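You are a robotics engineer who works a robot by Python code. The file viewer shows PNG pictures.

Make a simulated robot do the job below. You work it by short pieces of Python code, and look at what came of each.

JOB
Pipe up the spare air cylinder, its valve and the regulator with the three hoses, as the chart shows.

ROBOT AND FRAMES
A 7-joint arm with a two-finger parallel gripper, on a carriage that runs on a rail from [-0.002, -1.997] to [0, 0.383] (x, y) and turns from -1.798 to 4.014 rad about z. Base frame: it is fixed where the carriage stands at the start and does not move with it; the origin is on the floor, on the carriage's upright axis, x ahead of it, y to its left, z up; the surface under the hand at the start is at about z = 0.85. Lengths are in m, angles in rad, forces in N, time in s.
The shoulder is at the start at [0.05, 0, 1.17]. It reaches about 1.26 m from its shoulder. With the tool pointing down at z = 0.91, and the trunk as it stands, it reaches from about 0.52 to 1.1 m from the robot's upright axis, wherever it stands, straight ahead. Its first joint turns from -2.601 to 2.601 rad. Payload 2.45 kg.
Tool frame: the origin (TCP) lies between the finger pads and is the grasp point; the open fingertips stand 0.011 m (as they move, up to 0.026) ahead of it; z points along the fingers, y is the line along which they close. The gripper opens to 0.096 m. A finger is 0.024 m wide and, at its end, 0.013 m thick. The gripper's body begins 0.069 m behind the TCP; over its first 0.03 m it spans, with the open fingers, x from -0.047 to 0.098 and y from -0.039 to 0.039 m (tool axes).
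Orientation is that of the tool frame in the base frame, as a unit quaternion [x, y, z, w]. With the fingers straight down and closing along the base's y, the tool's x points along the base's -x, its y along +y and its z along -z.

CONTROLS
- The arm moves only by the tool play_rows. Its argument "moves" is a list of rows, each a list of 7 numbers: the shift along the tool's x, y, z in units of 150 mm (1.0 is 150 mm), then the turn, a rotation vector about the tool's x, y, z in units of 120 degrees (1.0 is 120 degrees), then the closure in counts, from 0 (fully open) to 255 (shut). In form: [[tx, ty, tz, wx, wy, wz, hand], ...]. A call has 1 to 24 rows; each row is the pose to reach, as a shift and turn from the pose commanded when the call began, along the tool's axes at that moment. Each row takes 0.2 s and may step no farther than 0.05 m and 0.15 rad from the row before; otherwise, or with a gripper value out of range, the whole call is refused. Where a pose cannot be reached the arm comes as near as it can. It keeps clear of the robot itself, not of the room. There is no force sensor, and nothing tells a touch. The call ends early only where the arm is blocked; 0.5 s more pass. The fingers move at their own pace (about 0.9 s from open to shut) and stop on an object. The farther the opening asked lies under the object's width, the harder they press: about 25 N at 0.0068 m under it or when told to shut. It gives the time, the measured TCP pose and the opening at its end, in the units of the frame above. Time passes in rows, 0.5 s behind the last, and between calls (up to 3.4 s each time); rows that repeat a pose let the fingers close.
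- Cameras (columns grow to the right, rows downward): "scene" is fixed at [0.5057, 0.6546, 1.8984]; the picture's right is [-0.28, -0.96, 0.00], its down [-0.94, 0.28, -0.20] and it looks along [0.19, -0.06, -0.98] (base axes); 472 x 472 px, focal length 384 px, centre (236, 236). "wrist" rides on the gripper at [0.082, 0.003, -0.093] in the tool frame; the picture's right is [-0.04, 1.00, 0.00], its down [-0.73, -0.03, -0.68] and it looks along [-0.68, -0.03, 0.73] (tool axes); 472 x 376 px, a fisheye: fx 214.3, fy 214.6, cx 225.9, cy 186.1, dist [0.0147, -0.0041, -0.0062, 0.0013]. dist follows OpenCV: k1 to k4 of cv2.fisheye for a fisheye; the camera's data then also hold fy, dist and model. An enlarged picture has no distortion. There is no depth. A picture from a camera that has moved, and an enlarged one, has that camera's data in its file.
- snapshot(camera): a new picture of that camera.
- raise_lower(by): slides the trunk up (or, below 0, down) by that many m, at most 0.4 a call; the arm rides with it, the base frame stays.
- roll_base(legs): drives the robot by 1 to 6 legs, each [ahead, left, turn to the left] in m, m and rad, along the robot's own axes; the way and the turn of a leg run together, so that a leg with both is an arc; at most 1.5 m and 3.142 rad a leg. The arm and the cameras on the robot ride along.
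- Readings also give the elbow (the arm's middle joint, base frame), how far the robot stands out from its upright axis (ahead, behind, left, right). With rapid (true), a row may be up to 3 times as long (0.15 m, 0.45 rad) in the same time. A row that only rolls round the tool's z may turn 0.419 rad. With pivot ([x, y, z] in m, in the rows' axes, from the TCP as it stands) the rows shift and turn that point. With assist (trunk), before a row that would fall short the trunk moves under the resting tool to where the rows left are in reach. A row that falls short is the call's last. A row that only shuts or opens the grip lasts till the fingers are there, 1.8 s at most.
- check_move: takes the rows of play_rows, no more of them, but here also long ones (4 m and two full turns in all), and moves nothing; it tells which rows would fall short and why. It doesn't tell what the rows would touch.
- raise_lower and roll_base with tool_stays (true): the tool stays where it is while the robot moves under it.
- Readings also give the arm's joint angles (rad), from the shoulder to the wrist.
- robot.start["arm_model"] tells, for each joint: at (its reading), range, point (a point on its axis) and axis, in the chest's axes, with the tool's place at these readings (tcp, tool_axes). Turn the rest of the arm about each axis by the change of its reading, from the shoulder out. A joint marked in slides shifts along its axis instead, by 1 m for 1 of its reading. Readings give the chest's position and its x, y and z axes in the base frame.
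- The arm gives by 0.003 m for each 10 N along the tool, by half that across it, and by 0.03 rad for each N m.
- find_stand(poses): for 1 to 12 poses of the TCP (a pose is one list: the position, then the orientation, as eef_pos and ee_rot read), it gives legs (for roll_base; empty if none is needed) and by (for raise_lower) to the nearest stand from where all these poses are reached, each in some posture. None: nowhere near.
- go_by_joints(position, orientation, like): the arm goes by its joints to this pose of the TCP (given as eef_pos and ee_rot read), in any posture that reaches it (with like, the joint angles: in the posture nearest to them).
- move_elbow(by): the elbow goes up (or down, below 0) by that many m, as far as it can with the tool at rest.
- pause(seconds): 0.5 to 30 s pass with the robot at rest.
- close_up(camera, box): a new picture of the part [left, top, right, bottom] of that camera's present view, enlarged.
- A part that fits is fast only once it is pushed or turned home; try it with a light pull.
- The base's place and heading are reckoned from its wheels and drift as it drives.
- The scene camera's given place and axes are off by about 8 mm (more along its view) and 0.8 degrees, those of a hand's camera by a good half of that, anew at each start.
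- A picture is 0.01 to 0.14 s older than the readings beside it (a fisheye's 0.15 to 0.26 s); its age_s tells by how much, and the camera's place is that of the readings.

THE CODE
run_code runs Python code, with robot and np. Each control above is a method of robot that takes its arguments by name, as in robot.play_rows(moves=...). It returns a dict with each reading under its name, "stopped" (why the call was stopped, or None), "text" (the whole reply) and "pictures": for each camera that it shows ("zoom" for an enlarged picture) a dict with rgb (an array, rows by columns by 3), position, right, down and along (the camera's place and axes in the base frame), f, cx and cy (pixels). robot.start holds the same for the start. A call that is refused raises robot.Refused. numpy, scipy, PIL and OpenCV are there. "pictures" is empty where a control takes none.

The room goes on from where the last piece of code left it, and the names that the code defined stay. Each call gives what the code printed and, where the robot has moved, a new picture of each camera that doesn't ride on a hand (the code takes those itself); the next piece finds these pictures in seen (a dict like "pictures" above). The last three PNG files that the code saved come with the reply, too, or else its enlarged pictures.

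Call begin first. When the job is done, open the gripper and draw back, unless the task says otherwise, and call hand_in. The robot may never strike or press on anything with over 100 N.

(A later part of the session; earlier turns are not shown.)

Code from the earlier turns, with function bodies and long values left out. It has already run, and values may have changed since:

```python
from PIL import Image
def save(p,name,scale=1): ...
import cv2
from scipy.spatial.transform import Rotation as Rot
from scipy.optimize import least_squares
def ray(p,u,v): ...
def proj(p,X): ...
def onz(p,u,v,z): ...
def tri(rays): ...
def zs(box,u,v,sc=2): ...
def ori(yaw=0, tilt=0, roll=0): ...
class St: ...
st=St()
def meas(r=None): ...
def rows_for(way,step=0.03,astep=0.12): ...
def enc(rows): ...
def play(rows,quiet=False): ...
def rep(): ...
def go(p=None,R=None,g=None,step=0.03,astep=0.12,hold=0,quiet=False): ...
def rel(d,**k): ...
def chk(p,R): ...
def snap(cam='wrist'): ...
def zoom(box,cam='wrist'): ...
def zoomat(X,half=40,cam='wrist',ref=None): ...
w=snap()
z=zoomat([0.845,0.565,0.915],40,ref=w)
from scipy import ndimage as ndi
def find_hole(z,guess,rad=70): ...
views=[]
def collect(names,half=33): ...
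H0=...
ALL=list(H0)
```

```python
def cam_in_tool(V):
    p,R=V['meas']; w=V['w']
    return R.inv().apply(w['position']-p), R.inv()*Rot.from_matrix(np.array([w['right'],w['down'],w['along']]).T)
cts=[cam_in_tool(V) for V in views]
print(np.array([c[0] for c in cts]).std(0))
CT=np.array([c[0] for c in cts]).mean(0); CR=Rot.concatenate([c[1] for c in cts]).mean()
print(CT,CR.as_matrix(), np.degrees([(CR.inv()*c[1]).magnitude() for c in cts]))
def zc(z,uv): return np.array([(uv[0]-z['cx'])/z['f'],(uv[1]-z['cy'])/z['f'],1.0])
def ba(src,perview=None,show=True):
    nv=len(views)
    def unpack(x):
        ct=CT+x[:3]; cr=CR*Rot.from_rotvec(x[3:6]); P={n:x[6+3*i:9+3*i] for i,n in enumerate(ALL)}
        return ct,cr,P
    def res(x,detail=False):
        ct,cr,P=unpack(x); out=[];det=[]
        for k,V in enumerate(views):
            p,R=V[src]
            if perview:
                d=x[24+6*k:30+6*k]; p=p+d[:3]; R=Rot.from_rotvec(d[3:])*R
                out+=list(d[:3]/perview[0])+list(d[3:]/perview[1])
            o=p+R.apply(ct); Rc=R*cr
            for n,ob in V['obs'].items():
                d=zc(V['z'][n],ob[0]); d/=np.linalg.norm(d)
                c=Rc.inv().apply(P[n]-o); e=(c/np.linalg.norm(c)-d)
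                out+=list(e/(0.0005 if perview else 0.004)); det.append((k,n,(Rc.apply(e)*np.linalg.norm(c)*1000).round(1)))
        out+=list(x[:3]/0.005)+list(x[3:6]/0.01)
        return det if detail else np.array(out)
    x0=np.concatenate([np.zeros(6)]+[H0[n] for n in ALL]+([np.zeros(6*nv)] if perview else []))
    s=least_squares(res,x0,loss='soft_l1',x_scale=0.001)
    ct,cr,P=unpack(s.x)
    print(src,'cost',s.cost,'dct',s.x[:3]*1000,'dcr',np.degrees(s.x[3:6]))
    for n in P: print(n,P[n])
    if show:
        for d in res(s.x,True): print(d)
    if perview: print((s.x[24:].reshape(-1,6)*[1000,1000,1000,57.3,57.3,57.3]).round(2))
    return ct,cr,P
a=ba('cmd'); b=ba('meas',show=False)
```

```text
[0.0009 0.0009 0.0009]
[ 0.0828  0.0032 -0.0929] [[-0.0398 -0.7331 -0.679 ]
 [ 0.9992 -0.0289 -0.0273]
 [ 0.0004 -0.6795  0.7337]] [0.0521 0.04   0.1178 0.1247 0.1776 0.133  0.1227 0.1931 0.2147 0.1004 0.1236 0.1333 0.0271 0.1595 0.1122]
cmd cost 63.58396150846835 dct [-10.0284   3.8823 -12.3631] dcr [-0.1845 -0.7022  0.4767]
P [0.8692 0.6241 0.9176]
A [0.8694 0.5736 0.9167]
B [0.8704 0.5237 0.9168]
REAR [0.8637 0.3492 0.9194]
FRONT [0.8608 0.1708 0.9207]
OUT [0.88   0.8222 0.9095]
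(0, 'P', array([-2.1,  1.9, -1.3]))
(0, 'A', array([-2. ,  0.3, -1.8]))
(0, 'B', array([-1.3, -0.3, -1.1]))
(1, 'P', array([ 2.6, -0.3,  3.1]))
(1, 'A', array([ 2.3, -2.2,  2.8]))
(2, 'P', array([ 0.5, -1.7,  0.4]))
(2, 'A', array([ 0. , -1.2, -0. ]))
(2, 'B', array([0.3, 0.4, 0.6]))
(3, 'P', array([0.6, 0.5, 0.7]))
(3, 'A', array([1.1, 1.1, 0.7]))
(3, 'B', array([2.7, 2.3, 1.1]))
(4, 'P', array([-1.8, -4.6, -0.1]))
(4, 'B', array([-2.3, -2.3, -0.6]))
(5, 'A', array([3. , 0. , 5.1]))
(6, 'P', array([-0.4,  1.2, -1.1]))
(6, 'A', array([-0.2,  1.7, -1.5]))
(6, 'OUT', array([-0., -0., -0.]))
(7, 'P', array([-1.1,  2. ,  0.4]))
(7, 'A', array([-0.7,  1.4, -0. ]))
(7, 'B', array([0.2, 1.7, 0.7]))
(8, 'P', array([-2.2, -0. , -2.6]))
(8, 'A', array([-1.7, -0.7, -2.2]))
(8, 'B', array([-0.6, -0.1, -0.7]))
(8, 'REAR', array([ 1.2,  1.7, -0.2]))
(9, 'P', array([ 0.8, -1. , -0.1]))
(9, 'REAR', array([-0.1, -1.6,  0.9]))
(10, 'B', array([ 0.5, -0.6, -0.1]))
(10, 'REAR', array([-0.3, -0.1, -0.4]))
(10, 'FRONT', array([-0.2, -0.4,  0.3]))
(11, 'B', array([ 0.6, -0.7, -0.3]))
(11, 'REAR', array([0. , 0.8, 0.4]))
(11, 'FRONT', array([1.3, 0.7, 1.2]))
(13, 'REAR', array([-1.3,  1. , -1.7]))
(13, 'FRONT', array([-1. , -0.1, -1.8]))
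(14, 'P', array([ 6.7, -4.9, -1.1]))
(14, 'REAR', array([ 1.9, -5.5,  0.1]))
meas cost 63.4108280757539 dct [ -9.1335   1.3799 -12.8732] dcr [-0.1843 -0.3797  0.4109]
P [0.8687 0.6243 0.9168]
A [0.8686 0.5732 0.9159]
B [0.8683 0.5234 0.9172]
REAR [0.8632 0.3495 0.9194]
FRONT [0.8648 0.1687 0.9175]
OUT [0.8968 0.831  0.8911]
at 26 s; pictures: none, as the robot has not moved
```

```python
for k,V in enumerate(views):
    w=V['w']; Rw=Rot.from_matrix(np.array([w['right'],w['down'],w['along']]).T)
    Rt=Rw*CR.inv(); pt=w['position']-Rt.apply(CT); V['cam']=(pt,Rt)
    print(k,'cam-cmd',((pt-V['cmd'][0])*1000).round(1),np.degrees((Rt*V['cmd'][1].inv()).as_rotvec()).round(2),'meas-cmd',((V['meas'][0]-V['cmd'][0])*1000).round(1),
      [(n,round(np.degrees(np.arccos(min(1,z['along']@w['along']/np.linalg.norm(z['along'])/np.linalg.norm(w['along'])))),1),z['f']) for n,z in V['z'].items()])
c=ba('cam',show=True)
```

```text
0 cam-cmd [-1.9 -0.1 -2.3] [ 0.1   0.15 -0.26] meas-cmd [-1.7  0.5 -1.6] [('P', np.float64(0.0), 1424.6), ('A', np.float64(0.0), 1503.9), ('B', np.float64(0.0), 1456.4)]
1 cam-cmd [-1.   0.7 -0.8] [ 0.04  0.12 -0.36] meas-cmd [-0.5  2.1 -1.6] [('P', np.float64(0.0), 1358.0), ('A', np.float64(0.0), 1470.1), ('B', np.float64(0.0), 1391.7)]
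2 cam-cmd [2.1 1.1 1.3] [ 0.07  0.17 -0.1 ] meas-cmd [ 2.   0.4 -0.2] [('P', np.float64(0.0), 1396.7), ('A', np.float64(0.0), 1451.0), ('B', np.float64(0.0), 1414.3)]
3 cam-cmd [ 0.5  2.4 -0.9] [-0.11 -0.02 -0.2 ] meas-cmd [ 1.   1.5 -1. ] [('P', np.float64(0.0), 1472.8), ('A', np.float64(0.0), 1489.7), ('B', np.float64(0.0), 1419.4), ('REAR', np.float64(0.0), 975.8), ('FRONT', np.float64(0.0), 687.3)]
4 cam-cmd [-1.7  1.7 -0.5] [ 0.07 -0.    0.19] meas-cmd [-0.5  2.3  0.4] [('P', np.float64(0.0), 1344.0), ('A', np.float64(0.0), 1167.7), ('B', np.float64(0.0), 974.6), ('OUT', np.float64(0.0), 1216.7)]
5 cam-cmd [-1.3  2.   1.2] [-0.14  0.2   0.08] meas-cmd [-1.8  1.2  1.4] [('P', np.float64(0.0), 931.7), ('A', np.float64(0.0), 752.0), ('OUT', np.float64(0.0), 1498.2)]
6 cam-cmd [-1.   3.3 -1.5] [ 0.07 -0.07 -0.07] meas-cmd [-1.3  2.5 -0.5] [('P', np.float64(0.0), 925.1), ('A', np.float64(0.0), 701.5), ('OUT', np.float64(0.0), 1503.9)]
7 cam-cmd [ 0.3  1.2 -1.2] [-0.03 -0.12  0.28] meas-cmd [-0.2  0.7 -2.4] [('P', np.float64(0.0), 1411.8), ('A', np.float64(0.0), 1489.7), ('B', np.float64(0.0), 1472.8), ('OUT', np.float64(0.0), 903.8)]
8 cam-cmd [-0.2  1.5 -2.2] [0.05 0.05 0.05] meas-cmd [ 0.3  1.2 -1.4] [('P', np.float64(0.0), 1033.7), ('A', np.float64(0.0), 1201.7), ('B', np.float64(0.0), 1295.1), ('REAR', np.float64(0.0), 959.0)]
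9 cam-cmd [ 1.2 -1.2 -0.6] [ 0.16  0.19 -0.04] meas-cmd [-0.2 -0.2 -1.2] [('P', np.float64(0.0), 895.5), ('A', np.float64(0.0), 1100.5), ('B', np.float64(0.0), 1303.8), ('REAR', np.float64(0.0), 1334.9)]
10 cam-cmd [ 2.4  1.5 -1.3] [-0.14  0.02  0.03] meas-cmd [ 1.8  1.7 -0.8] [('B', np.float64(0.0), 768.9), ('REAR', np.float64(0.0), 1478.4), ('FRONT', np.float64(0.0), 819.6)]
11 cam-cmd [1.1 1.4 0.2] [ 0.04 -0.03  0.06] meas-cmd [-0.6  1.5  1.7] [('B', np.float64(0.0), 636.0), ('REAR', np.float64(0.0), 1295.1), ('FRONT', np.float64(0.0), 1278.2)]
12 cam-cmd [-1.9  1.6 -0.3] [ 0.33 -0.01  0.14] meas-cmd [-0.4 -0.5 -0.2] [('REAR', np.float64(0.0), 800.3), ('FRONT', np.float64(0.0), 1475.6)]
13 cam-cmd [ 1.5 -0.4 -2.2] [ 0.15  0.04 -0.07] meas-cmd [ 2.1  0.1 -3.7] [('REAR', np.float64(0.0), 870.6), ('FRONT', np.float64(0.0), 1453.7)]
14 cam-cmd [ 0.3  0.4 -0.1] [ 0.16 -0.18 -0.07] meas-cmd [ 0.3  1.1 -0.4] [('P', np.float64(0.0), 808.6), ('A', np.float64(0.0), 917.5), ('B', np.float64(0.0), 1046.1), ('REAR', np.float64(0.0), 1456.4), ('FRONT', np.float64(0.0), 972.2)]
cam cost 52.14912236870216 dct [ -8.8477   3.0595 -11.7501] dcr [-0.0346 -0.4185  0.1546]
P [0.8691 0.626  0.9142]
A [0.8682 0.5753 0.9142]
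B [0.8679 0.5249 0.9151]
REAR [0.8628 0.3505 0.9178]
FRONT [0.8652 0.1702 0.9165]
OUT [0.9623 0.8614 0.8188]
(0, 'P', array([-0.1,  3.2,  0.8]))
(0, 'A', array([-0. ,  1.9,  0. ]))
(0, 'B', array([0.4, 0.6, 0.2]))
(1, 'P', array([2.7, 0.3, 3.5]))
(1, 'A', array([ 2.6, -1. ,  3.1]))
(2, 'P', array([-0.5, -1.7, -2. ]))
(2, 'A', array([-0.9, -1.3, -2.2]))
(2, 'B', array([-0.7, -0.6, -1.4]))
(3, 'P', array([ 0.2, -0.3,  0.3]))
(3, 'A', array([ 0.3, -0.1,  0.4]))
(3, 'B', array([1. , 0.2, 1.2]))
(4, 'P', array([-1.8, -4.5, -0.3]))
(4, 'B', array([-3.5, -3.7, -0.5]))
(5, 'A', array([1.7, 0.1, 2.7]))
(6, 'P', array([-0.3,  0.6, -0.6]))
(6, 'A', array([-0.7,  0.5, -1. ]))
(6, 'OUT', array([0., 0., 0.]))
(7, 'P', array([-0.6,  1.3,  0.4]))
(7, 'A', array([-0.7,  1.4, -0. ]))
(7, 'B', array([-0.1,  1.5,  0.3]))
(8, 'P', array([-0.8, -0.3, -1.1]))
(8, 'A', array([-0.6, -0.5, -0.9]))
(8, 'B', array([ 0.2, -0.4,  0.2]))
(8, 'REAR', array([1.5, 0.8, 1. ]))
(9, 'P', array([ 0.2, -0.1,  0.2]))
(9, 'REAR', array([ 0.3, -0.2,  0.6]))
(10, 'B', array([-0.2,  0.1, -0. ]))
(10, 'REAR', array([-0.7, -0.6, -0.8]))
(10, 'FRONT', array([-0.4, -0.1, -0.3]))
(11, 'B', array([ 0.6, -0.9, -0.5]))
(11, 'REAR', array([-0. ,  0.4,  0.1]))
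(11, 'FRONT', array([1. , 0.3, 1.1]))
(13, 'REAR', array([-0.9,  2. , -0.1]))
(13, 'FRONT', array([-0.3, -0.2, -0.4]))
(14, 'P', array([ 7.7, -6.1, -2.9]))
(14, 'REAR', array([ 1.6, -4.8, -0.2]))
at 26 s; pictures: none, as the robot has not moved
```

```python
H0=dict(P=[0.860,0.624,0.910],A=[0.860,0.574,0.910],B=[0.860,0.524,0.910],REAR=[0.857,0.350,0.912],FRONT=[0.855,0.172,0.912],OUT=[0.862,0.810,0.910])
def dirs(names):
    w=snap(); out={}
    for n in names:
        z=zoomat(H0[n],33,ref=w); h=find_hole(z,proj(z,H0[n]),90)
        if h is not None: d=zc(z,h[0]); out[n]=d/np.linalg.norm(d)
    return w,out
def three(d,s=0.05):
    # positions of three collinear evenly spaced points in camera frame
    M=np.array([d['P'],-2*d['A'],d['B']]).T
    l=np.linalg.svd(M)[2][-1]; l=l*np.sign(l[0]); X=[l[i]*d[n] for i,n in enumerate('PAB')]
    k=2*s/np.linalg.norm(X[0]-X[2]); return [x*k for x in X]
base=np.array([0.77,0.574,0.96]); Rb=ori(0,10)
go(base,Rb,hold=2)
for d in [(0,0,0),(0,0.02,0),(0,-0.02,0),(0.02,0,0),(-0.02,0,0),(0,0,0.02),(0,0,-0.02)]:
    go(base+np.array(d),quiet=True); go(base,hold=2,quiet=True)
    w,o=dirs('PAB')
    X=three(o); Rc=Rb*CR
    print(d,'A in cam (base axes) mm',(Rc.apply(X[1])*1000).round(2),'line',(Rc.apply(X[0]-X[2])*10).round(4),'meas',((meas()[0]-base)*1000).round(1),np.degrees((meas()[1]*Rb.inv()).as_rotvec()).round(2),st.last['joint angles'],st.last['chest position'],st.last['robot x, y, heading'])
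save(w,'a.png',2)
```

```text
t 28.4 pos [0.7671 0.5744 0.9576] err mm [-2.9  0.4 -2.4] rot err deg [-0.45 -0.1  -0.15] w 0.0962 q [-0.326, 1.571, 0.131, 0.124, -0.063, -1.405, 0.319]
(0, 0, 0) A in cam (base axes) mm [ 188.51   -2.2  -130.96] line [ 0.007   1.     -0.0019] meas [-3.   0.4 -2.4] [-0.22 -0.21 -0.13] [-0.325, 1.571, 0.129, 0.124, -0.059, -1.403, 0.318] [0.0006, 0.3562, 1.1704] [0.0028, 0.357, -0.011]
(0, 0.02, 0) A in cam (base axes) mm [ 187.29   -3.44 -132.94] line [0.003 1.    0.   ] meas [-0.7  1.2 -1.9] [-0.22 -0.21 -0.13] [-0.326, 1.574, 0.131, 0.124, -0.058, -1.407, 0.318] [0.0006, 0.3562, 1.1704] [0.0028, 0.357, -0.011]
(0, -0.02, 0) A in cam (base axes) mm [ 186.79    1.68 -133.34] line [0.0043 1.     0.0003] meas [-0.2  3.1 -1.5] [-0.32 -0.21 -0.26] [-0.328, 1.574, 0.131, 0.126, -0.061, -1.408, 0.321] [0.0006, 0.3562, 1.1704] [0.0028, 0.357, -0.011]
(0.02, 0, 0) A in cam (base axes) mm [ 185.96   -4.15 -134.41] line [ 0.0065  1.     -0.0021] meas [ 0.2  2.7 -0.7] [-0.32 -0.33 -0.26] [-0.326, 1.574, 0.131, 0.124, -0.059, -1.407, 0.319] [0.0006, 0.3562, 1.1704] [0.0028, 0.357, -0.011]
(-0.02, 0, 0) A in cam (base axes) mm [ 189.96   -2.99 -133.6 ] line [-0.0004  1.      0.0034] meas [-1.6  1.   0.1] [-0.22 -0.21 -0.13] [-0.326, 1.574, 0.131, 0.124, -0.059, -1.408, 0.318] [0.0004, 0.3562, 1.1704] [0.0027, 0.357, -0.011]
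(0, 0, 0.02) A in cam (base axes) mm [ 187.69   -3.56 -139.24] line [0.0027 1.     0.0013] meas [-0.9  2.4  1.1] [-0.32 -0.21 -0.26] [-0.328, 1.578, 0.131, 0.124, -0.059, -1.41, 0.319] [0.0005, 0.3562, 1.1704] [0.0028, 0.357, -0.011]
(0, 0, -0.02) A in cam (base axes) mm [ 185.82   -1.67 -134.74] line [ 0.0042  1.     -0.0003] meas [1.8 0.4 0.8] [-0.22 -0.21 -0.13] [-0.323, 1.578, 0.131, 0.126, -0.059, -1.41, 0.316] [0.0005, 0.3562, 1.1704] [0.0028, 0.357, -0.011]
at 39 s; pictures: scene, a.png
```

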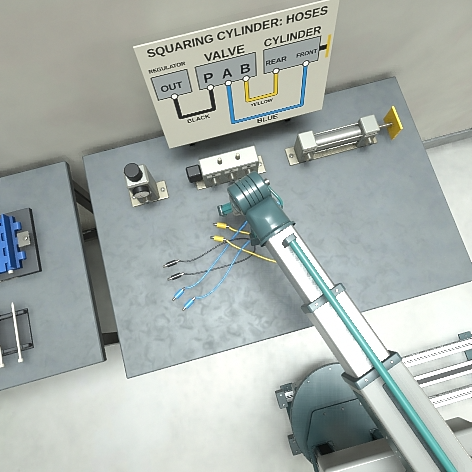

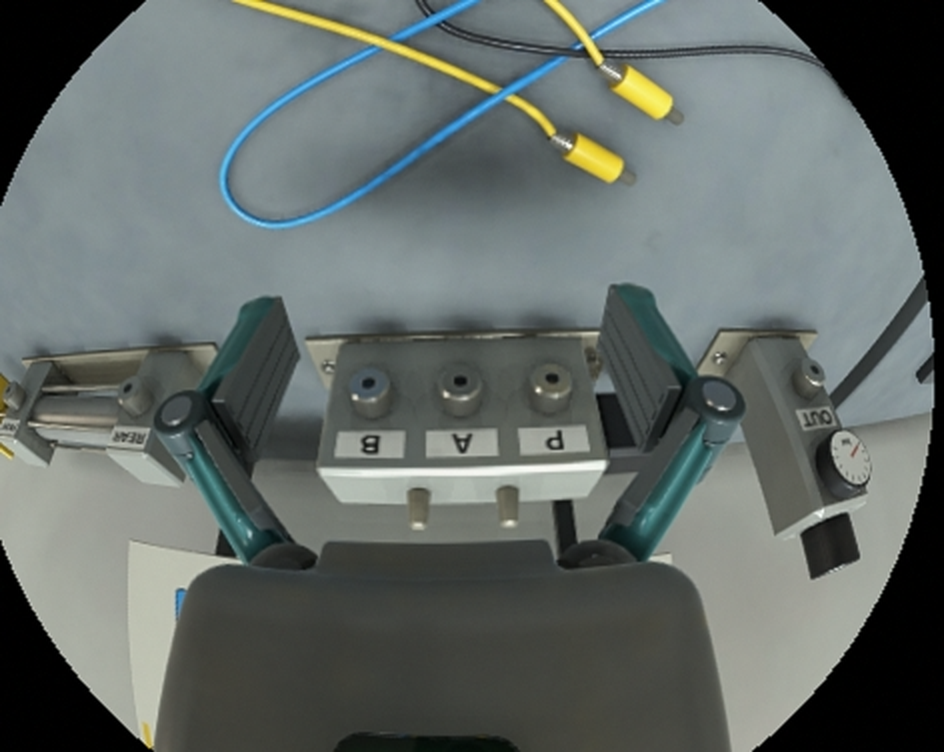

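```python
def obsA(tag):
    w,o=dirs('PAB'); X=three(o); Rc=st.R*CR
    cam=-Rc.apply(X[1])*1000
    print(tag,'cmd',((st.p-base)*1000).round(1),'cam rel A',(cam-[-187,1,135]).round(2),'line',(Rc.apply(X[0]-X[2])*10).round(4),'meas',((meas()[0]-base)*1000).round(1),st.last['joint angles'])
st.last=robot.pause(seconds=2); obsA('pause')
for ax in (1,2,0):
    for s in (2,2,2,2,-2,-2,-2,-2):
        d=np.zeros(3); d[ax]=s/1000; rel(d,hold=1,quiet=True); obsA('ax%d'%ax)
```

```text
pause cmd [0. 0. 0.] cam rel A [1.   0.61 0.58] line [0.0037 1.     0.0002] meas [1.8 0.5 0.8] [-0.323, 1.578, 0.131, 0.126, -0.059, -1.41, 0.316]
ax1 cmd [0. 2. 0.] cam rel A [1.23 1.29 0.53] line [0.0043 1.     0.0004] meas [-0.8  2.7  0.6] [-0.326, 1.578, 0.131, 0.126, -0.059, -1.41, 0.319]
ax1 cmd [0. 4. 0.] cam rel A [0.62 3.19 0.68] line [ 0.0059  1.     -0.0016] meas [0.5 4.6 1.5] [-0.328, 1.578, 0.131, 0.126, -0.059, -1.41, 0.321]
ax1 cmd [0. 6. 0.] cam rel A [ 0.66  6.54 -0.24] line [0.0031 1.     0.0009] meas [1.  6.5 0.6] [-0.332, 1.576, 0.131, 0.126, -0.061, -1.408, 0.325]
ax1 cmd [0. 8. 0.] cam rel A [ 1.16  8.19 -0.28] line [-0.0019  1.      0.0042] meas [0.1 8.4 1.3] [-0.335, 1.576, 0.133, 0.126, -0.061, -1.41, 0.328]
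ax1 cmd [0. 6. 0.] cam rel A [ 1.43  7.9  -0.85] line [0.0018 1.     0.0018] meas [-0.4  7.4  0.4] [-0.332, 1.576, 0.133, 0.126, -0.059, -1.408, 0.325]
ax1 cmd [0. 4. 0.] cam rel A [ 1.18  7.8  -0.61] line [-0.0015  1.      0.0034] meas [0.9 5.5 0.6] [-0.332, 1.576, 0.133, 0.126, -0.061, -1.408, 0.325]
ax1 cmd [0. 2. 0.] cam rel A [ 0.85  6.44 -0.68] line [0.0013 1.     0.0018] meas [-0.1  5.   1.1] [-0.33, 1.576, 0.131, 0.126, -0.059, -1.408, 0.323]
ax1 cmd [0. 0. 0.] cam rel A [ 0.25  4.25 -0.6 ] line [-0.0003  1.      0.0029] meas [-0.6  2.3 -0.1] [-0.326, 1.576, 0.131, 0.126, -0.059, -1.408, 0.319]
ax2 cmd [0. 0. 2.] cam rel A [0.66 2.71 0.97] line [0.0026 1.     0.0008] meas [0.2 2.5 1.4] [-0.326, 1.578, 0.131, 0.126, -0.059, -1.412, 0.319]
ax2 cmd [0. 0. 4.] cam rel A [0.74 2.77 2.75] line [0.0008 1.     0.003 ] meas [-0.9  1.9  4.9] [-0.326, 1.581, 0.131, 0.126, -0.059, -1.414, 0.318]
ax2 cmd [0. 0. 6.] cam rel A [0.65 2.77 4.54] line [0.0013 1.     0.0022] meas [-0.9  2.4  6. ] [-0.326, 1.583, 0.131, 0.126, -0.059, -1.417, 0.318]
ax2 cmd [0. 0. 8.] cam rel A [0.49 2.4  5.82] line [-0.0011  1.      0.0036] meas [-0.7  0.6  9.1] [-0.325, 1.587, 0.131, 0.126, -0.059, -1.419, 0.318]
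ax2 cmd [0. 0. 6.] cam rel A [0.56 1.65 6.94] line [-0.0009  1.      0.0034] meas [1.2 0.6 5.7] [-0.325, 1.585, 0.131, 0.126, -0.059, -1.417, 0.316]
ax2 cmd [0. 0. 4.] cam rel A [1.26 1.47 4.79] line [-0.0006  1.      0.0035] meas [0.5 1.2 5.3] [-0.325, 1.581, 0.131, 0.126, -0.059, -1.414, 0.316]
ax2 cmd [0. 0. 2.] cam rel A [1.64 2.43 1.39] line [ 0.0068  1.     -0.0022] meas [1.3 2.5 1.8] [-0.325, 1.578, 0.131, 0.126, -0.059, -1.41, 0.318]
ax2 cmd [0. 0. 0.] cam rel A [ 1.6   2.26 -1.2 ] line [ 0.0064  1.     -0.0022] meas [ 2.3  0.6 -2. ] [-0.325, 1.574, 0.131, 0.126, -0.059, -1.407, 0.318]
ax0 cmd [2. 0. 0.] cam rel A [ 1.55  2.27 -1.93] line [ 0.0046  1.     -0.0013] meas [ 2.3  2.5 -1.1] [-0.326, 1.574, 0.133, 0.126, -0.059, -1.408, 0.318]
ax0 cmd [4. 0. 0.] cam rel A [ 3.28  2.86 -0.97] line [0.0034 1.     0.0002] meas [4.1 1.4 0.5] [-0.325, 1.574, 0.133, 0.127, -0.059, -1.408, 0.316]
ax0 cmd [6. 0. 0.] cam rel A [ 5.36  2.72 -0.91] line [0.     1.     0.0019] meas [7.2 2.3 0.1] [-0.325, 1.574, 0.134, 0.127, -0.059, -1.408, 0.316]
ax0 cmd [8. 0. 0.] cam rel A [ 7.83  2.71 -0.92] line [-0.001   1.      0.0028] meas [ 8.3  2.7 -0.1] [-0.325, 1.574, 0.134, 0.129, -0.059, -1.408, 0.316]
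ax0 cmd [6. 0. 0.] cam rel A [ 7.24  2.72 -0.94] line [-0.0018  1.      0.0042] meas [6.1 1.3 0.1] [-0.323, 1.574, 0.134, 0.127, -0.059, -1.408, 0.316]
ax0 cmd [4. 0. 0.] cam rel A [ 6.03  2.4  -0.95] line [-0.0011  1.      0.0034] meas [ 4.   1.9 -0.3] [-0.325, 1.574, 0.133, 0.127, -0.059, -1.408, 0.318]
ax0 cmd [2. 0. 0.] cam rel A [ 4.74  2.53 -1.09] line [0.0035 1.     0.0008] meas [ 2.9  1.2 -0.1] [-0.325, 1.574, 0.133, 0.126, -0.059, -1.408, 0.316]
ax0 cmd [0. 0. 0.] cam rel A [ 1.97  2.58 -1.  ] line [0.0012 1.     0.0023] meas [ 0.6  1.7 -0.4] [-0.326, 1.574, 0.131, 0.126, -0.059, -1.408, 0.319]
at 55 s; pictures: scene, 265_zoom.png, 266_zoom.png, 267_zoom.png
```

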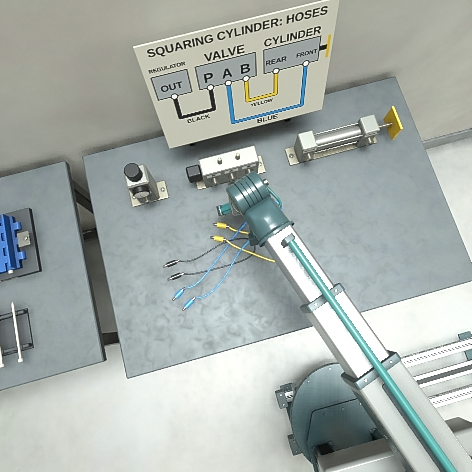

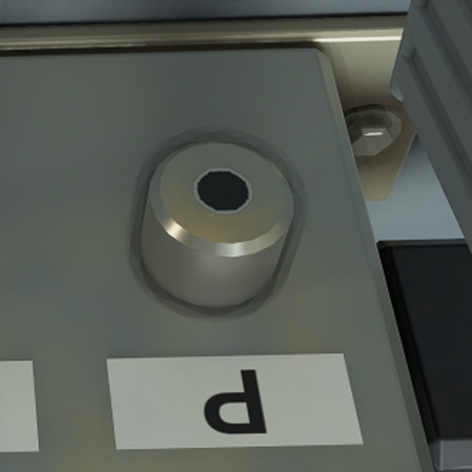

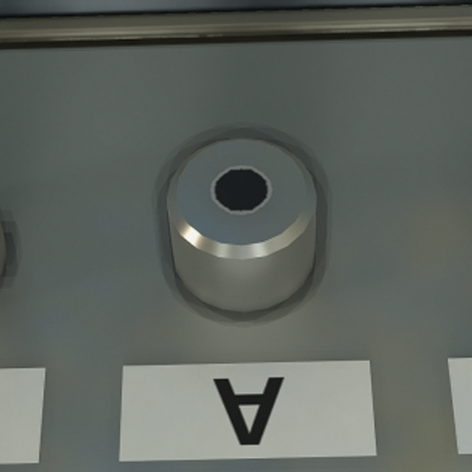

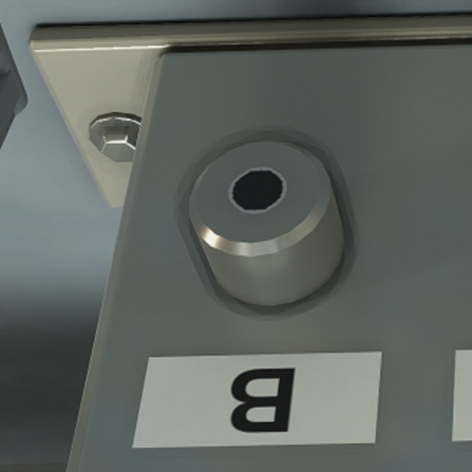

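```python
zl=zoom([85,135,185,235]); zr=zoom([275,135,375,235])
save(zl,'a.png',2); save(zr,'b.png',2)
for z in (zl,zr): print(z['f'],z['cx'],z['cy'])
def tool_proj(z,X,ct=None,cr=None):
    ct=CT if ct is None else ct; cr=CR if cr is None else cr
    c=cr.inv().apply(np.array(X)-ct); return np.array([z['cx']+z['f']*c[0]/c[2],z['cy']+z['f']*c[1]/c[2]])
for z,y in ((zl,-0.0481),(zr,0.0481)):
    for x in (0.012,-0.012): print(x,y,tool_proj(z,[x,y,0.011])*2)
```

```text
797.9 626.1 240.9
766.7 -178.9 240.9
0.012 -0.0481 [638.2692 263.7506]
-0.012 -0.0481 [719.4473 486.4962]
0.012 0.0481 [237.2724 233.157 ]
-0.012 0.0481 [178.199  455.8023]
at 55 s; pictures: a.png, b.png
```

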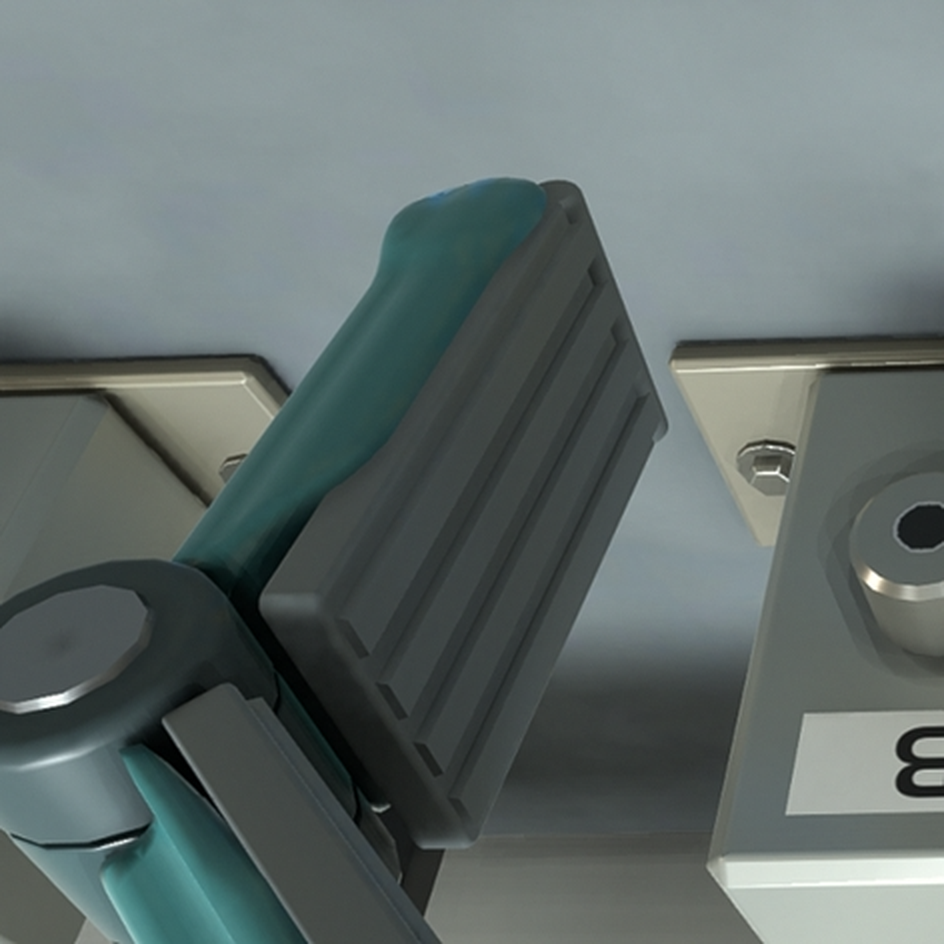

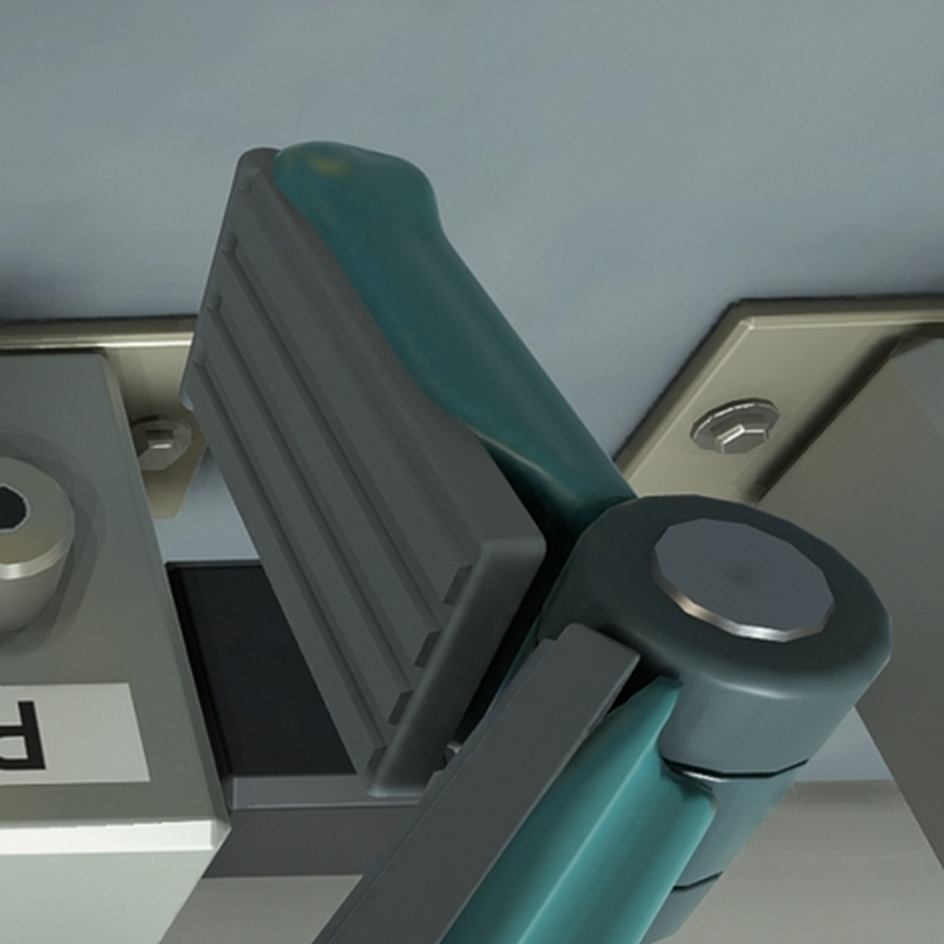

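```python
pad=[(zl,(579,181),(0.012,-0.0481,0)),(zl,(670,430),(-0.012,-0.0481,0)),(zl,(316,600),(0.012,-0.0481,1)),(zl,(473,847),(-0.012,-0.0481,1)),
     (zr,(243,148),(0.012,0.0481,0)),(zr,(180,400),(-0.012,0.0481,0)),(zr,(484,542),(0.012,0.0481,1)),(zr,(369,797),(-0.012,0.0481,1))]
def padres(ct,cr,zt,hw=0.012):
    return np.concatenate([tool_proj(z,[np.sign(X[0])*hw,X[1],0.011 if X[2]==0 else zt],ct,cr)-np.array(uv)/2 for z,uv,X in pad])
s=least_squares(lambda x:np.concatenate([padres(CT+x[:3],CR*Rot.from_rotvec(x[3:6]),x[6],x[7])/1.5,x[3:6]/0.01]),[0,0,0,0,0,0,-0.025,0.012],x_scale=0.001)
print(s.x[:3]*1000,np.degrees(s.x[3:6]),s.x[6:],s.fun)
def ba2():
    nv=len(views)
    def res(x):
        ct=CT+x[:3]; cr=CR*Rot.from_rotvec(x[3:6]); P={n:x[6+3*i:9+3*i] for i,n in enumerate(ALL)}
        out=[]
        for k,V in enumerate(views):
            p=(V['cam'][0]+V['meas'][0]+V['cmd'][0])/3; R=V['cam'][1]
            d=x[26+6*k:32+6*k]; p=p+d[:3]; R=Rot.from_rotvec(d[3:])*R
            out+=list(d[:3]/0.002)+list(d[3:]/0.004)
            o=p+R.apply(ct); Rc=R*cr
            for n,ob in V['obs'].items():
                d=zc(V['z'][n],ob[0]); d/=np.linalg.norm(d)
                c=Rc.inv().apply(P[n]-o); out+=list((c/np.linalg.norm(c)-d)/0.0005)
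        out+=list(x[:3]/0.006)+list(x[3:6]/0.01)+list(padres(ct,cr,x[24],x[25])/2.5)
        out+=[(np.linalg.norm(P['P']-P['B'])-0.1)/0.002]+list((P['OUT']-H0['OUT'])/0.02)
        return np.array(out)
    x0=np.concatenate([np.zeros(6)]+[H0[n] for n in ALL]+[[-0.025,0.012],np.zeros(6*nv)])
    s=least_squares(res,x0,loss='soft_l1',x_scale=0.001); x=s.x
    print(s.cost,x[:3]*1000,np.degrees(x[3:6]),x[24:26]); print(x[6:24].reshape(-1,3))
    print((x[26:].reshape(-1,6)*[1000,1000,1000,57.3,57.3,57.3]).round(2))
    return CT+x[:3],CR*Rot.from_rotvec(x[3:6]),{n:x[6+3*i:9+3*i] for i,n in enumerate(ALL)}
ct,cr,HP=ba2()
```

```text
[-12.1122   1.5101  -0.4698] [1.8178 0.0036 0.0463] [-0.0323  0.0116] [-0.9283  0.7272 -1.9678 -1.4834  1.4173 -1.5344  0.6148  2.317   0.7367  0.6231  2.1201 -2.5182 -1.0894 -0.5385 -0.9342  1.9897  3.1727  0.0063
  0.0807]
38.447016917210576 [-10.4676   1.6993   1.7388] [ 0.5633 -0.0547  0.0665] [-0.0315  0.0118]
[[0.8698 0.6263 0.9004]
 [0.8695 0.5761 0.9006]
 [0.8692 0.5259 0.9008]
 [0.8672 0.3506 0.9018]
 [0.8657 0.1712 0.9024]
 [0.8597 0.8179 0.9109]]
[[-2.2   1.98  4.14  0.08 -0.   -0.01]
 [ 0.23 -0.64  7.05 -0.01 -0.04  0.02]
 [ 1.87 -0.34 -1.28 -0.09  0.03  0.01]
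 [ 0.76  1.03 -0.33 -0.46  0.    0.48]
 [-3.18 -3.82 -1.34  0.36  0.06 -0.91]
 [ 0.01 -0.96  2.78 -0.1  -0.04 -0.02]
 [ 1.06  0.82 -0.6   0.19 -0.01 -0.03]
 [-0.16  1.89  0.34  0.23 -0.01 -0.09]
 [-1.96  0.74 -2.93 -0.23  0.08  0.59]
 [-0.11 -0.46  0.52 -0.05 -0.01  0.02]
 [ 1.06  0.    0.35  0.1  -0.02 -0.05]
 [-0.03  0.12 -1.08 -0.05  0.02  0.02]
 [ 0.    0.    0.   -0.    0.   -0.  ]
 [-1.23  0.47  0.15 -0.09  0.01  0.08]
 [ 3.83 -3.88 -1.16 -0.03  0.01 -0.83]]
at 55 s; pictures: none, as the robot has not moved
```

```python
H0={n:np.array(v) for n,v in HP.items()}
def fix(p):
    # corrected camera pose for a wrist picture
    q=dict(p); Rw=Rot.from_matrix(np.array([p['right'],p['down'],p['along']]).T); Rt=Rw*CR.inv()
    pt=(p['position']-Rt.apply(CT)+p['tcp'][0])/2
    M=(Rt*cr).as_matrix(); q['position']=pt+Rt.apply(ct); q['right'],q['down'],q['along']=M.T
    q['tool']=(pt,Rt)
    return q
def wsnap(): return fix(snap())
def wzoom(X,half=33,ref=None): return fix(zoomat(X,half,ref=ref or wsnap()))
go([0.74,0.62,0.98],ori(0,10)); go([0.725,0.65,0.93],ori(60,15),hold=2)
w=wsnap(); save(w,'a.png',2)
z=wzoom([0.72,0.645,0.858],40,w); save(z,'b.png',2)
s1=zoom([200,205,290,295],'scene'); save(s1,'c.png',2)
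```

```text
t 56.1 pos [0.7402 0.6215 0.9797] err mm [ 0.2  1.5 -0.3] rot err deg [-0.32 -0.33 -0.26] w 0.0962 q [-0.401, 1.604, 0.124, 0.119, -0.073, -1.442, 0.393]
t 58.5 pos [0.725 0.651 0.93 ] err mm [0. 1. 0.] rot err deg [ 0.12 -0.07  0.16] w 0.0962 q [-0.375, 1.525, 0.119, 0.113, 0.173, -1.325, -0.714]
at 58 s; pictures: scene, a.png, b.png, c.png
```

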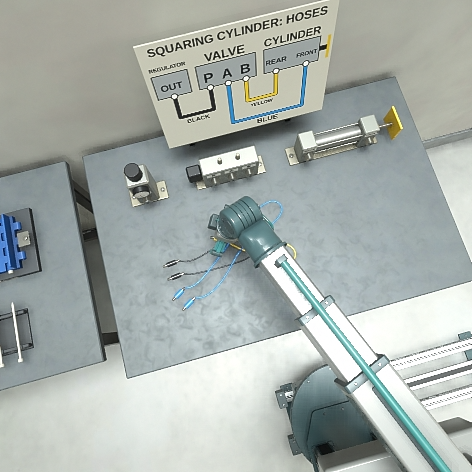

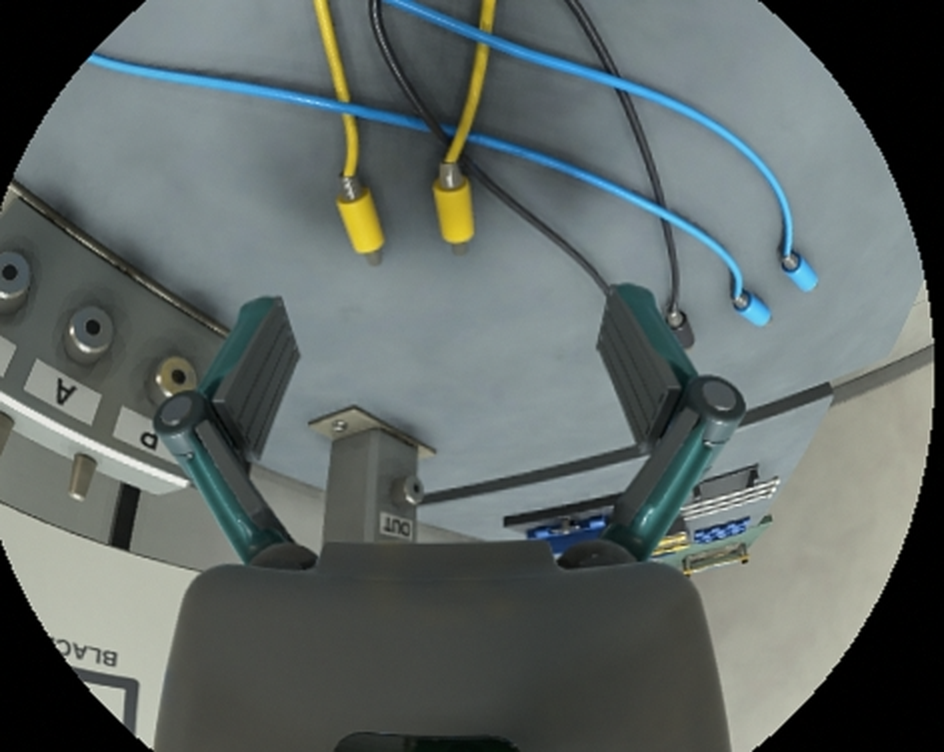

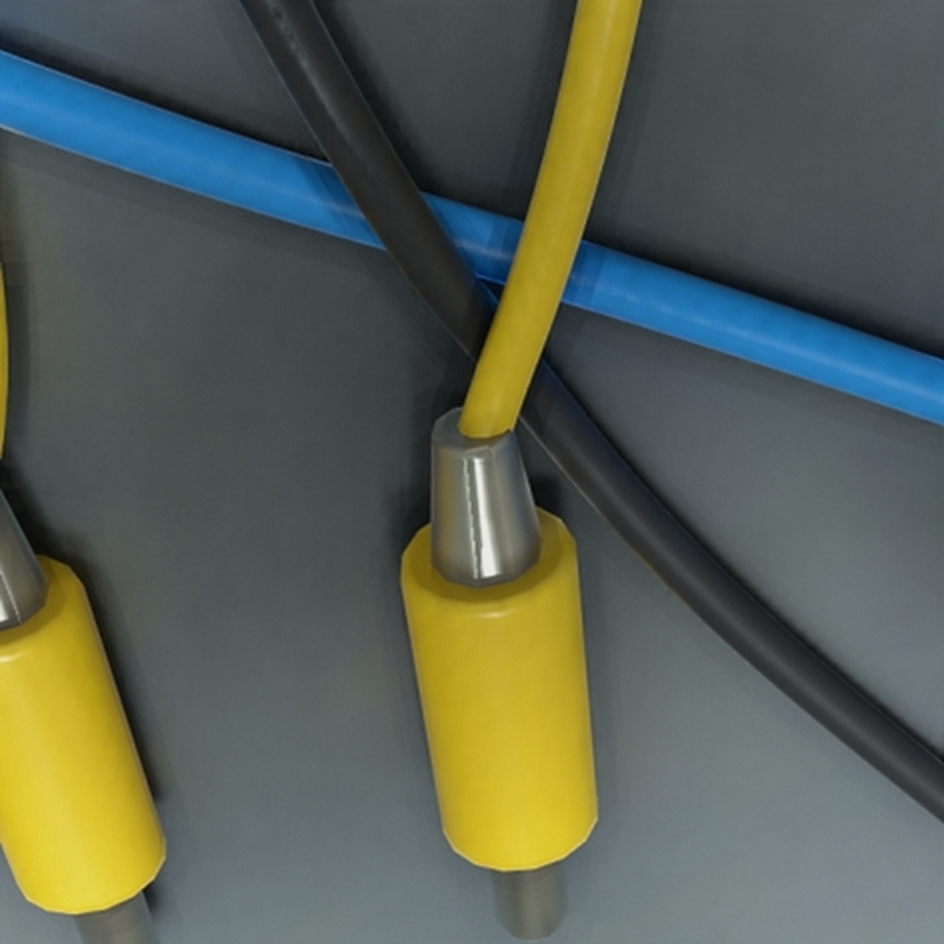

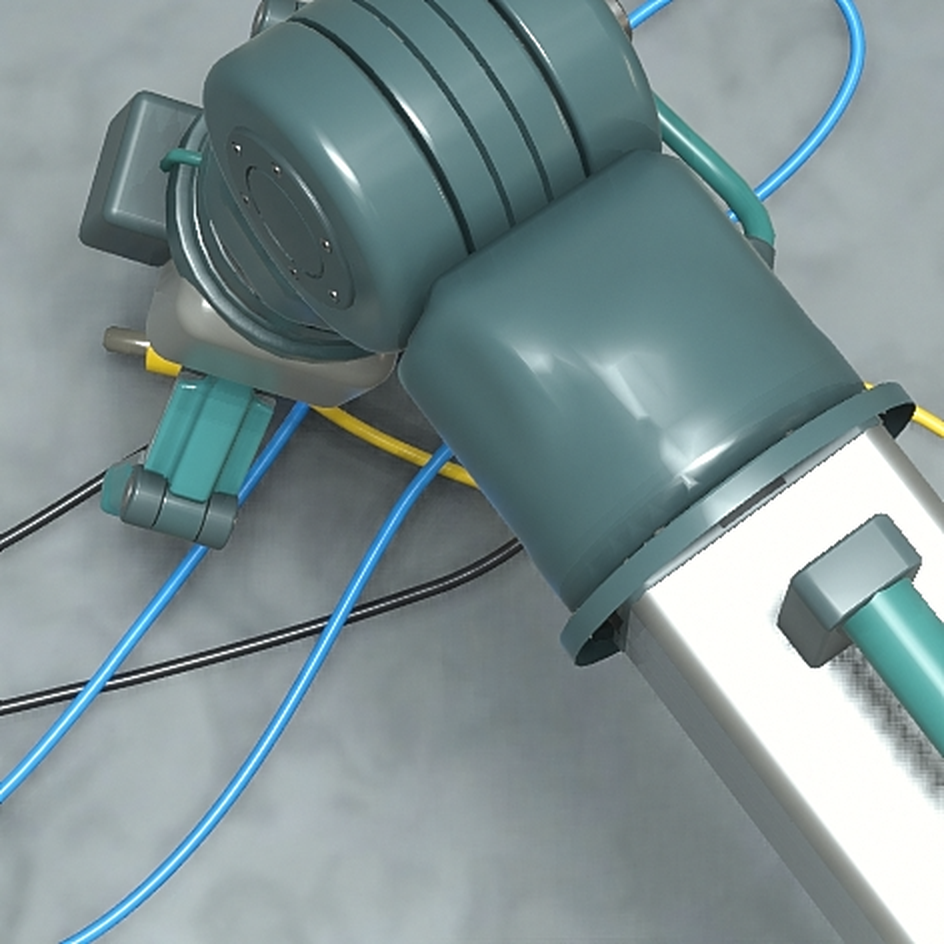

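```python
pv=[]
def plugview(Xs,half=36):
    V=collect(['P','A','B']); w=fix(V['w'])
    V['pz']=[wzoom(X,half,w) for X in Xs]; pv.append(V); return V
Y2=np.array([0.726,0.655,0.858]); Y1=np.array([0.763,0.643,0.858])
V=plugview([Y1,Y2]); save(V['pz'][1],'a.png',2)
go([0.725,0.65,0.95],ori(-30,0)); go([0.745,0.635,0.915],ori(-30,0),hold=2)
V=plugview([Y1,Y2]); save(V['w'],'b.png',2); save(V['pz'][1],'c.png',2)
```

```text
{'P': (array([256.6, 223.5]), array([19.3, 25.1]))}
t 61.9 pos [0.7237 0.6524 0.9497] err mm [-1.3  2.4 -0.3] rot err deg [-0.03 -0.11  0.09] w 0.0962 q [-0.426, 1.566, 0.14, 0.134, 0.0, -1.562, 0.935]
t 62.7 pos [0.7424 0.6366 0.9136] err mm [-2.6  1.6 -1.4] rot err deg [ 0.08 -0.14  0.2 ] w 0.0962 q [-0.398, 1.518, 0.147, 0.141, 0.0, -1.517, 0.904]
{'P': (array([210.6, 186.5]), array([22.3, 24.6]))}
at 63 s; pictures: scene, a.png, b.png, c.png
```

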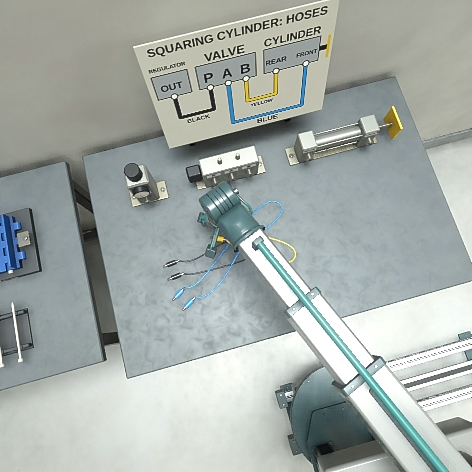

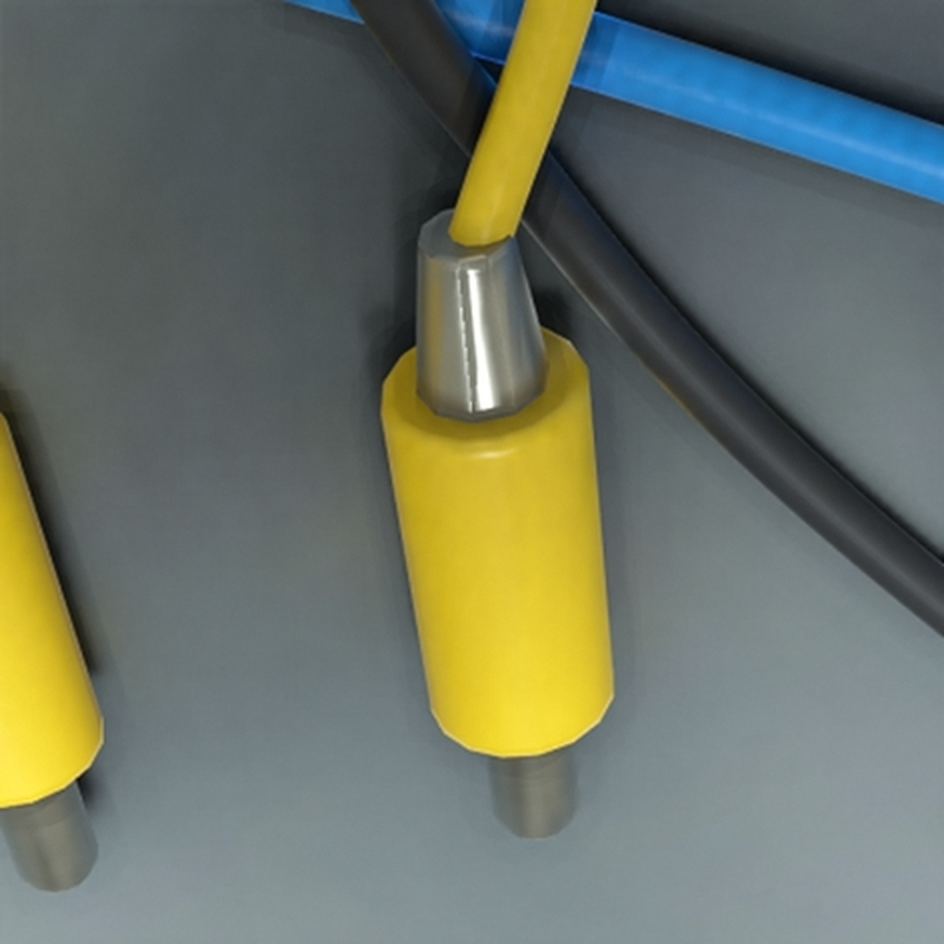

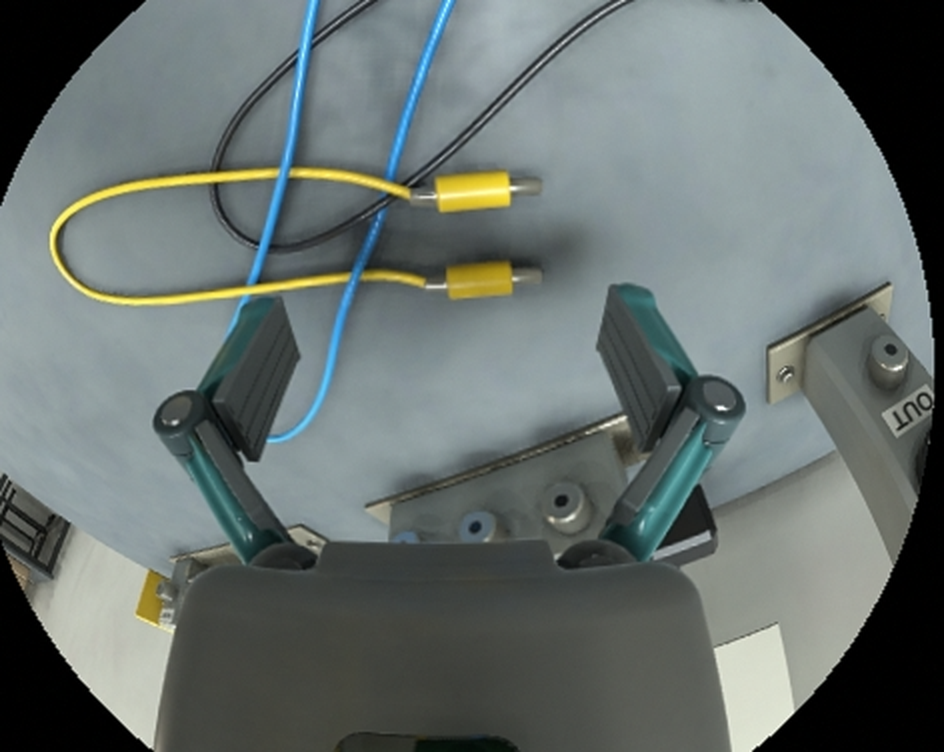

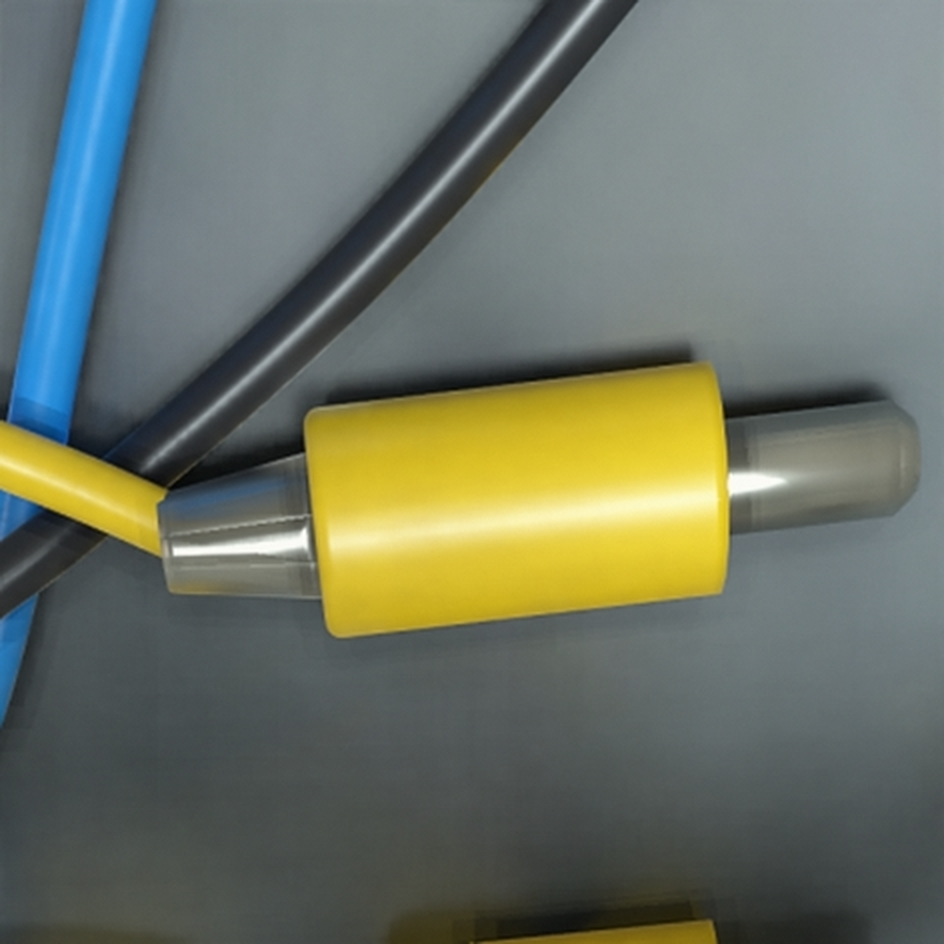

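```python
from scipy.spatial import ConvexHull
def pj(z,X):
    c=(np.atleast_2d(X)-z['position'])@np.array([z['right'],z['down'],z['along']]).T
    return np.c_[z['cx']+z['f']*c[:,0]/c[:,2],z['cy']+z['f']*c[:,1]/c[:,2]]
def frame(yaw,pitch):
    a=np.array([np.cos(yaw)*np.cos(pitch),np.sin(yaw)*np.cos(pitch),np.sin(pitch)]); l=np.array([-np.sin(yaw),np.cos(yaw),0]); return a,l,np.cross(a,l)
def verts(O,yaw,pitch,roll,prof,n=12):
    a,l,u=frame(yaw,pitch); t=roll+np.arange(n)*2*np.pi/n
    return np.vstack([O+s*a+r*(np.outer(np.cos(t),l)+np.outer(np.sin(t),u)) for s,r in prof])
def sil_samples(z,Vt,spacing=4):
    P=pj(z,Vt); h=ConvexHull(P).vertices; out=[]
    for i,j in zip(h,np.roll(h,-1)):
        d=P[j]-P[i]; L=np.linalg.norm(d); n=max(1,int(L/spacing))
        if L<2: continue
        for t in (np.arange(n)+0.5)/n: out.append((i,j,t,d[1]/L,-d[0]/L))
    return np.array(out)
def sample_pts(z,Vt,S_):
    P=pj(z,Vt); i=S_[:,0].astype(int); j=S_[:,1].astype(int); t=S_[:,2:3]
    return P[i]*(1-t)+P[j]*t
def chan(z,kind):
    im=np.asarray(z['rgb']).astype(np.float32); R_,G_,B_=im[...,0],im[...,1],im[...,2]
    if kind=='yellow': c=(R_+G_)/2-B_
    elif kind=='blue': c=B_-R_
    elif kind=='dark': c=-(R_+G_+B_)/3
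    else: c=(R_+G_+B_)/3
    return cv2.GaussianBlur(c,(0,0),0.8)
def search(c,P,N,rad,signed=True):
    ts=np.arange(-rad,rad+0.01,0.25); T=np.c_[-N[:,1],N[:,0]]
    prof=0
    for k in (-1,0,1):
        Q=P[:,None,:]+ts[None,:,None]*N[:,None,:]+k*T[:,None,:]-0.5
        prof=prof+ndi.map_coordinates(c,[Q[...,1],Q[...,0]],order=1,mode='nearest')/3
    g=-ndi.gaussian_filter1d(prof,2,axis=1,order=1)*4
    if not signed: g=np.abs(g)
    k=g[:,2:-2].argmax(1)+2
    ok=(P.min(1)>3)&(P[:,0]<c.shape[1]-3)&(P[:,1]<c.shape[0]-3)
    return P+ts[k][:,None]*N,g[np.arange(len(k)),k]*ok
def bodyprof(L,R,b=0.0007): return [(-L,R-b),(-L+b,R),(-b,R),(0,R-b)]
def noseprof(Ln,Rn,c=0.0012): return [(0,Rn),(Ln-c,Rn),(Ln,Rn-c)]
def draw(z,parts,name=None,pts=None,sc=2):
    im=cv2.resize(np.asarray(z['rgb']).astype(np.uint8),None,fx=sc,fy=sc,interpolation=cv2.INTER_CUBIC)
    for Vt in parts:
        P=pj(z,Vt); h=ConvexHull(P).vertices
        cv2.polylines(im,[np.round((P[h]*sc-0.5)*16).astype(np.int32)],True,(255,0,255),1,cv2.LINE_AA,4)
    if pts is not None:
        for p in pts: cv2.circle(im,tuple(int(v) for v in np.round((np.array(p)*sc-0.5)*16)),24,(255,0,0),-1,cv2.LINE_AA,4)
    if name: Image.fromarray(im).save(name)
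    return im
# rough pose from hand-picked points
za,zb=pv[0]['pz'][1],pv[1]['pz'][1]
print(tri([ray(za,522/2,685/2),ray(zb,718/2,479/2)]),tri([ray(za,486/2,385/2),ray(zb,315/2,523/2)]))
```

```text
(array([0.7317, 0.6694, 0.8576]), [0.0008115737092201905, 0.0008115737092204684]) (array([0.7205, 0.6472, 0.8591]), [0.0004783344705509592, 0.00047833447055112965])
at 63 s; pictures: none, as the robot has not moved
```

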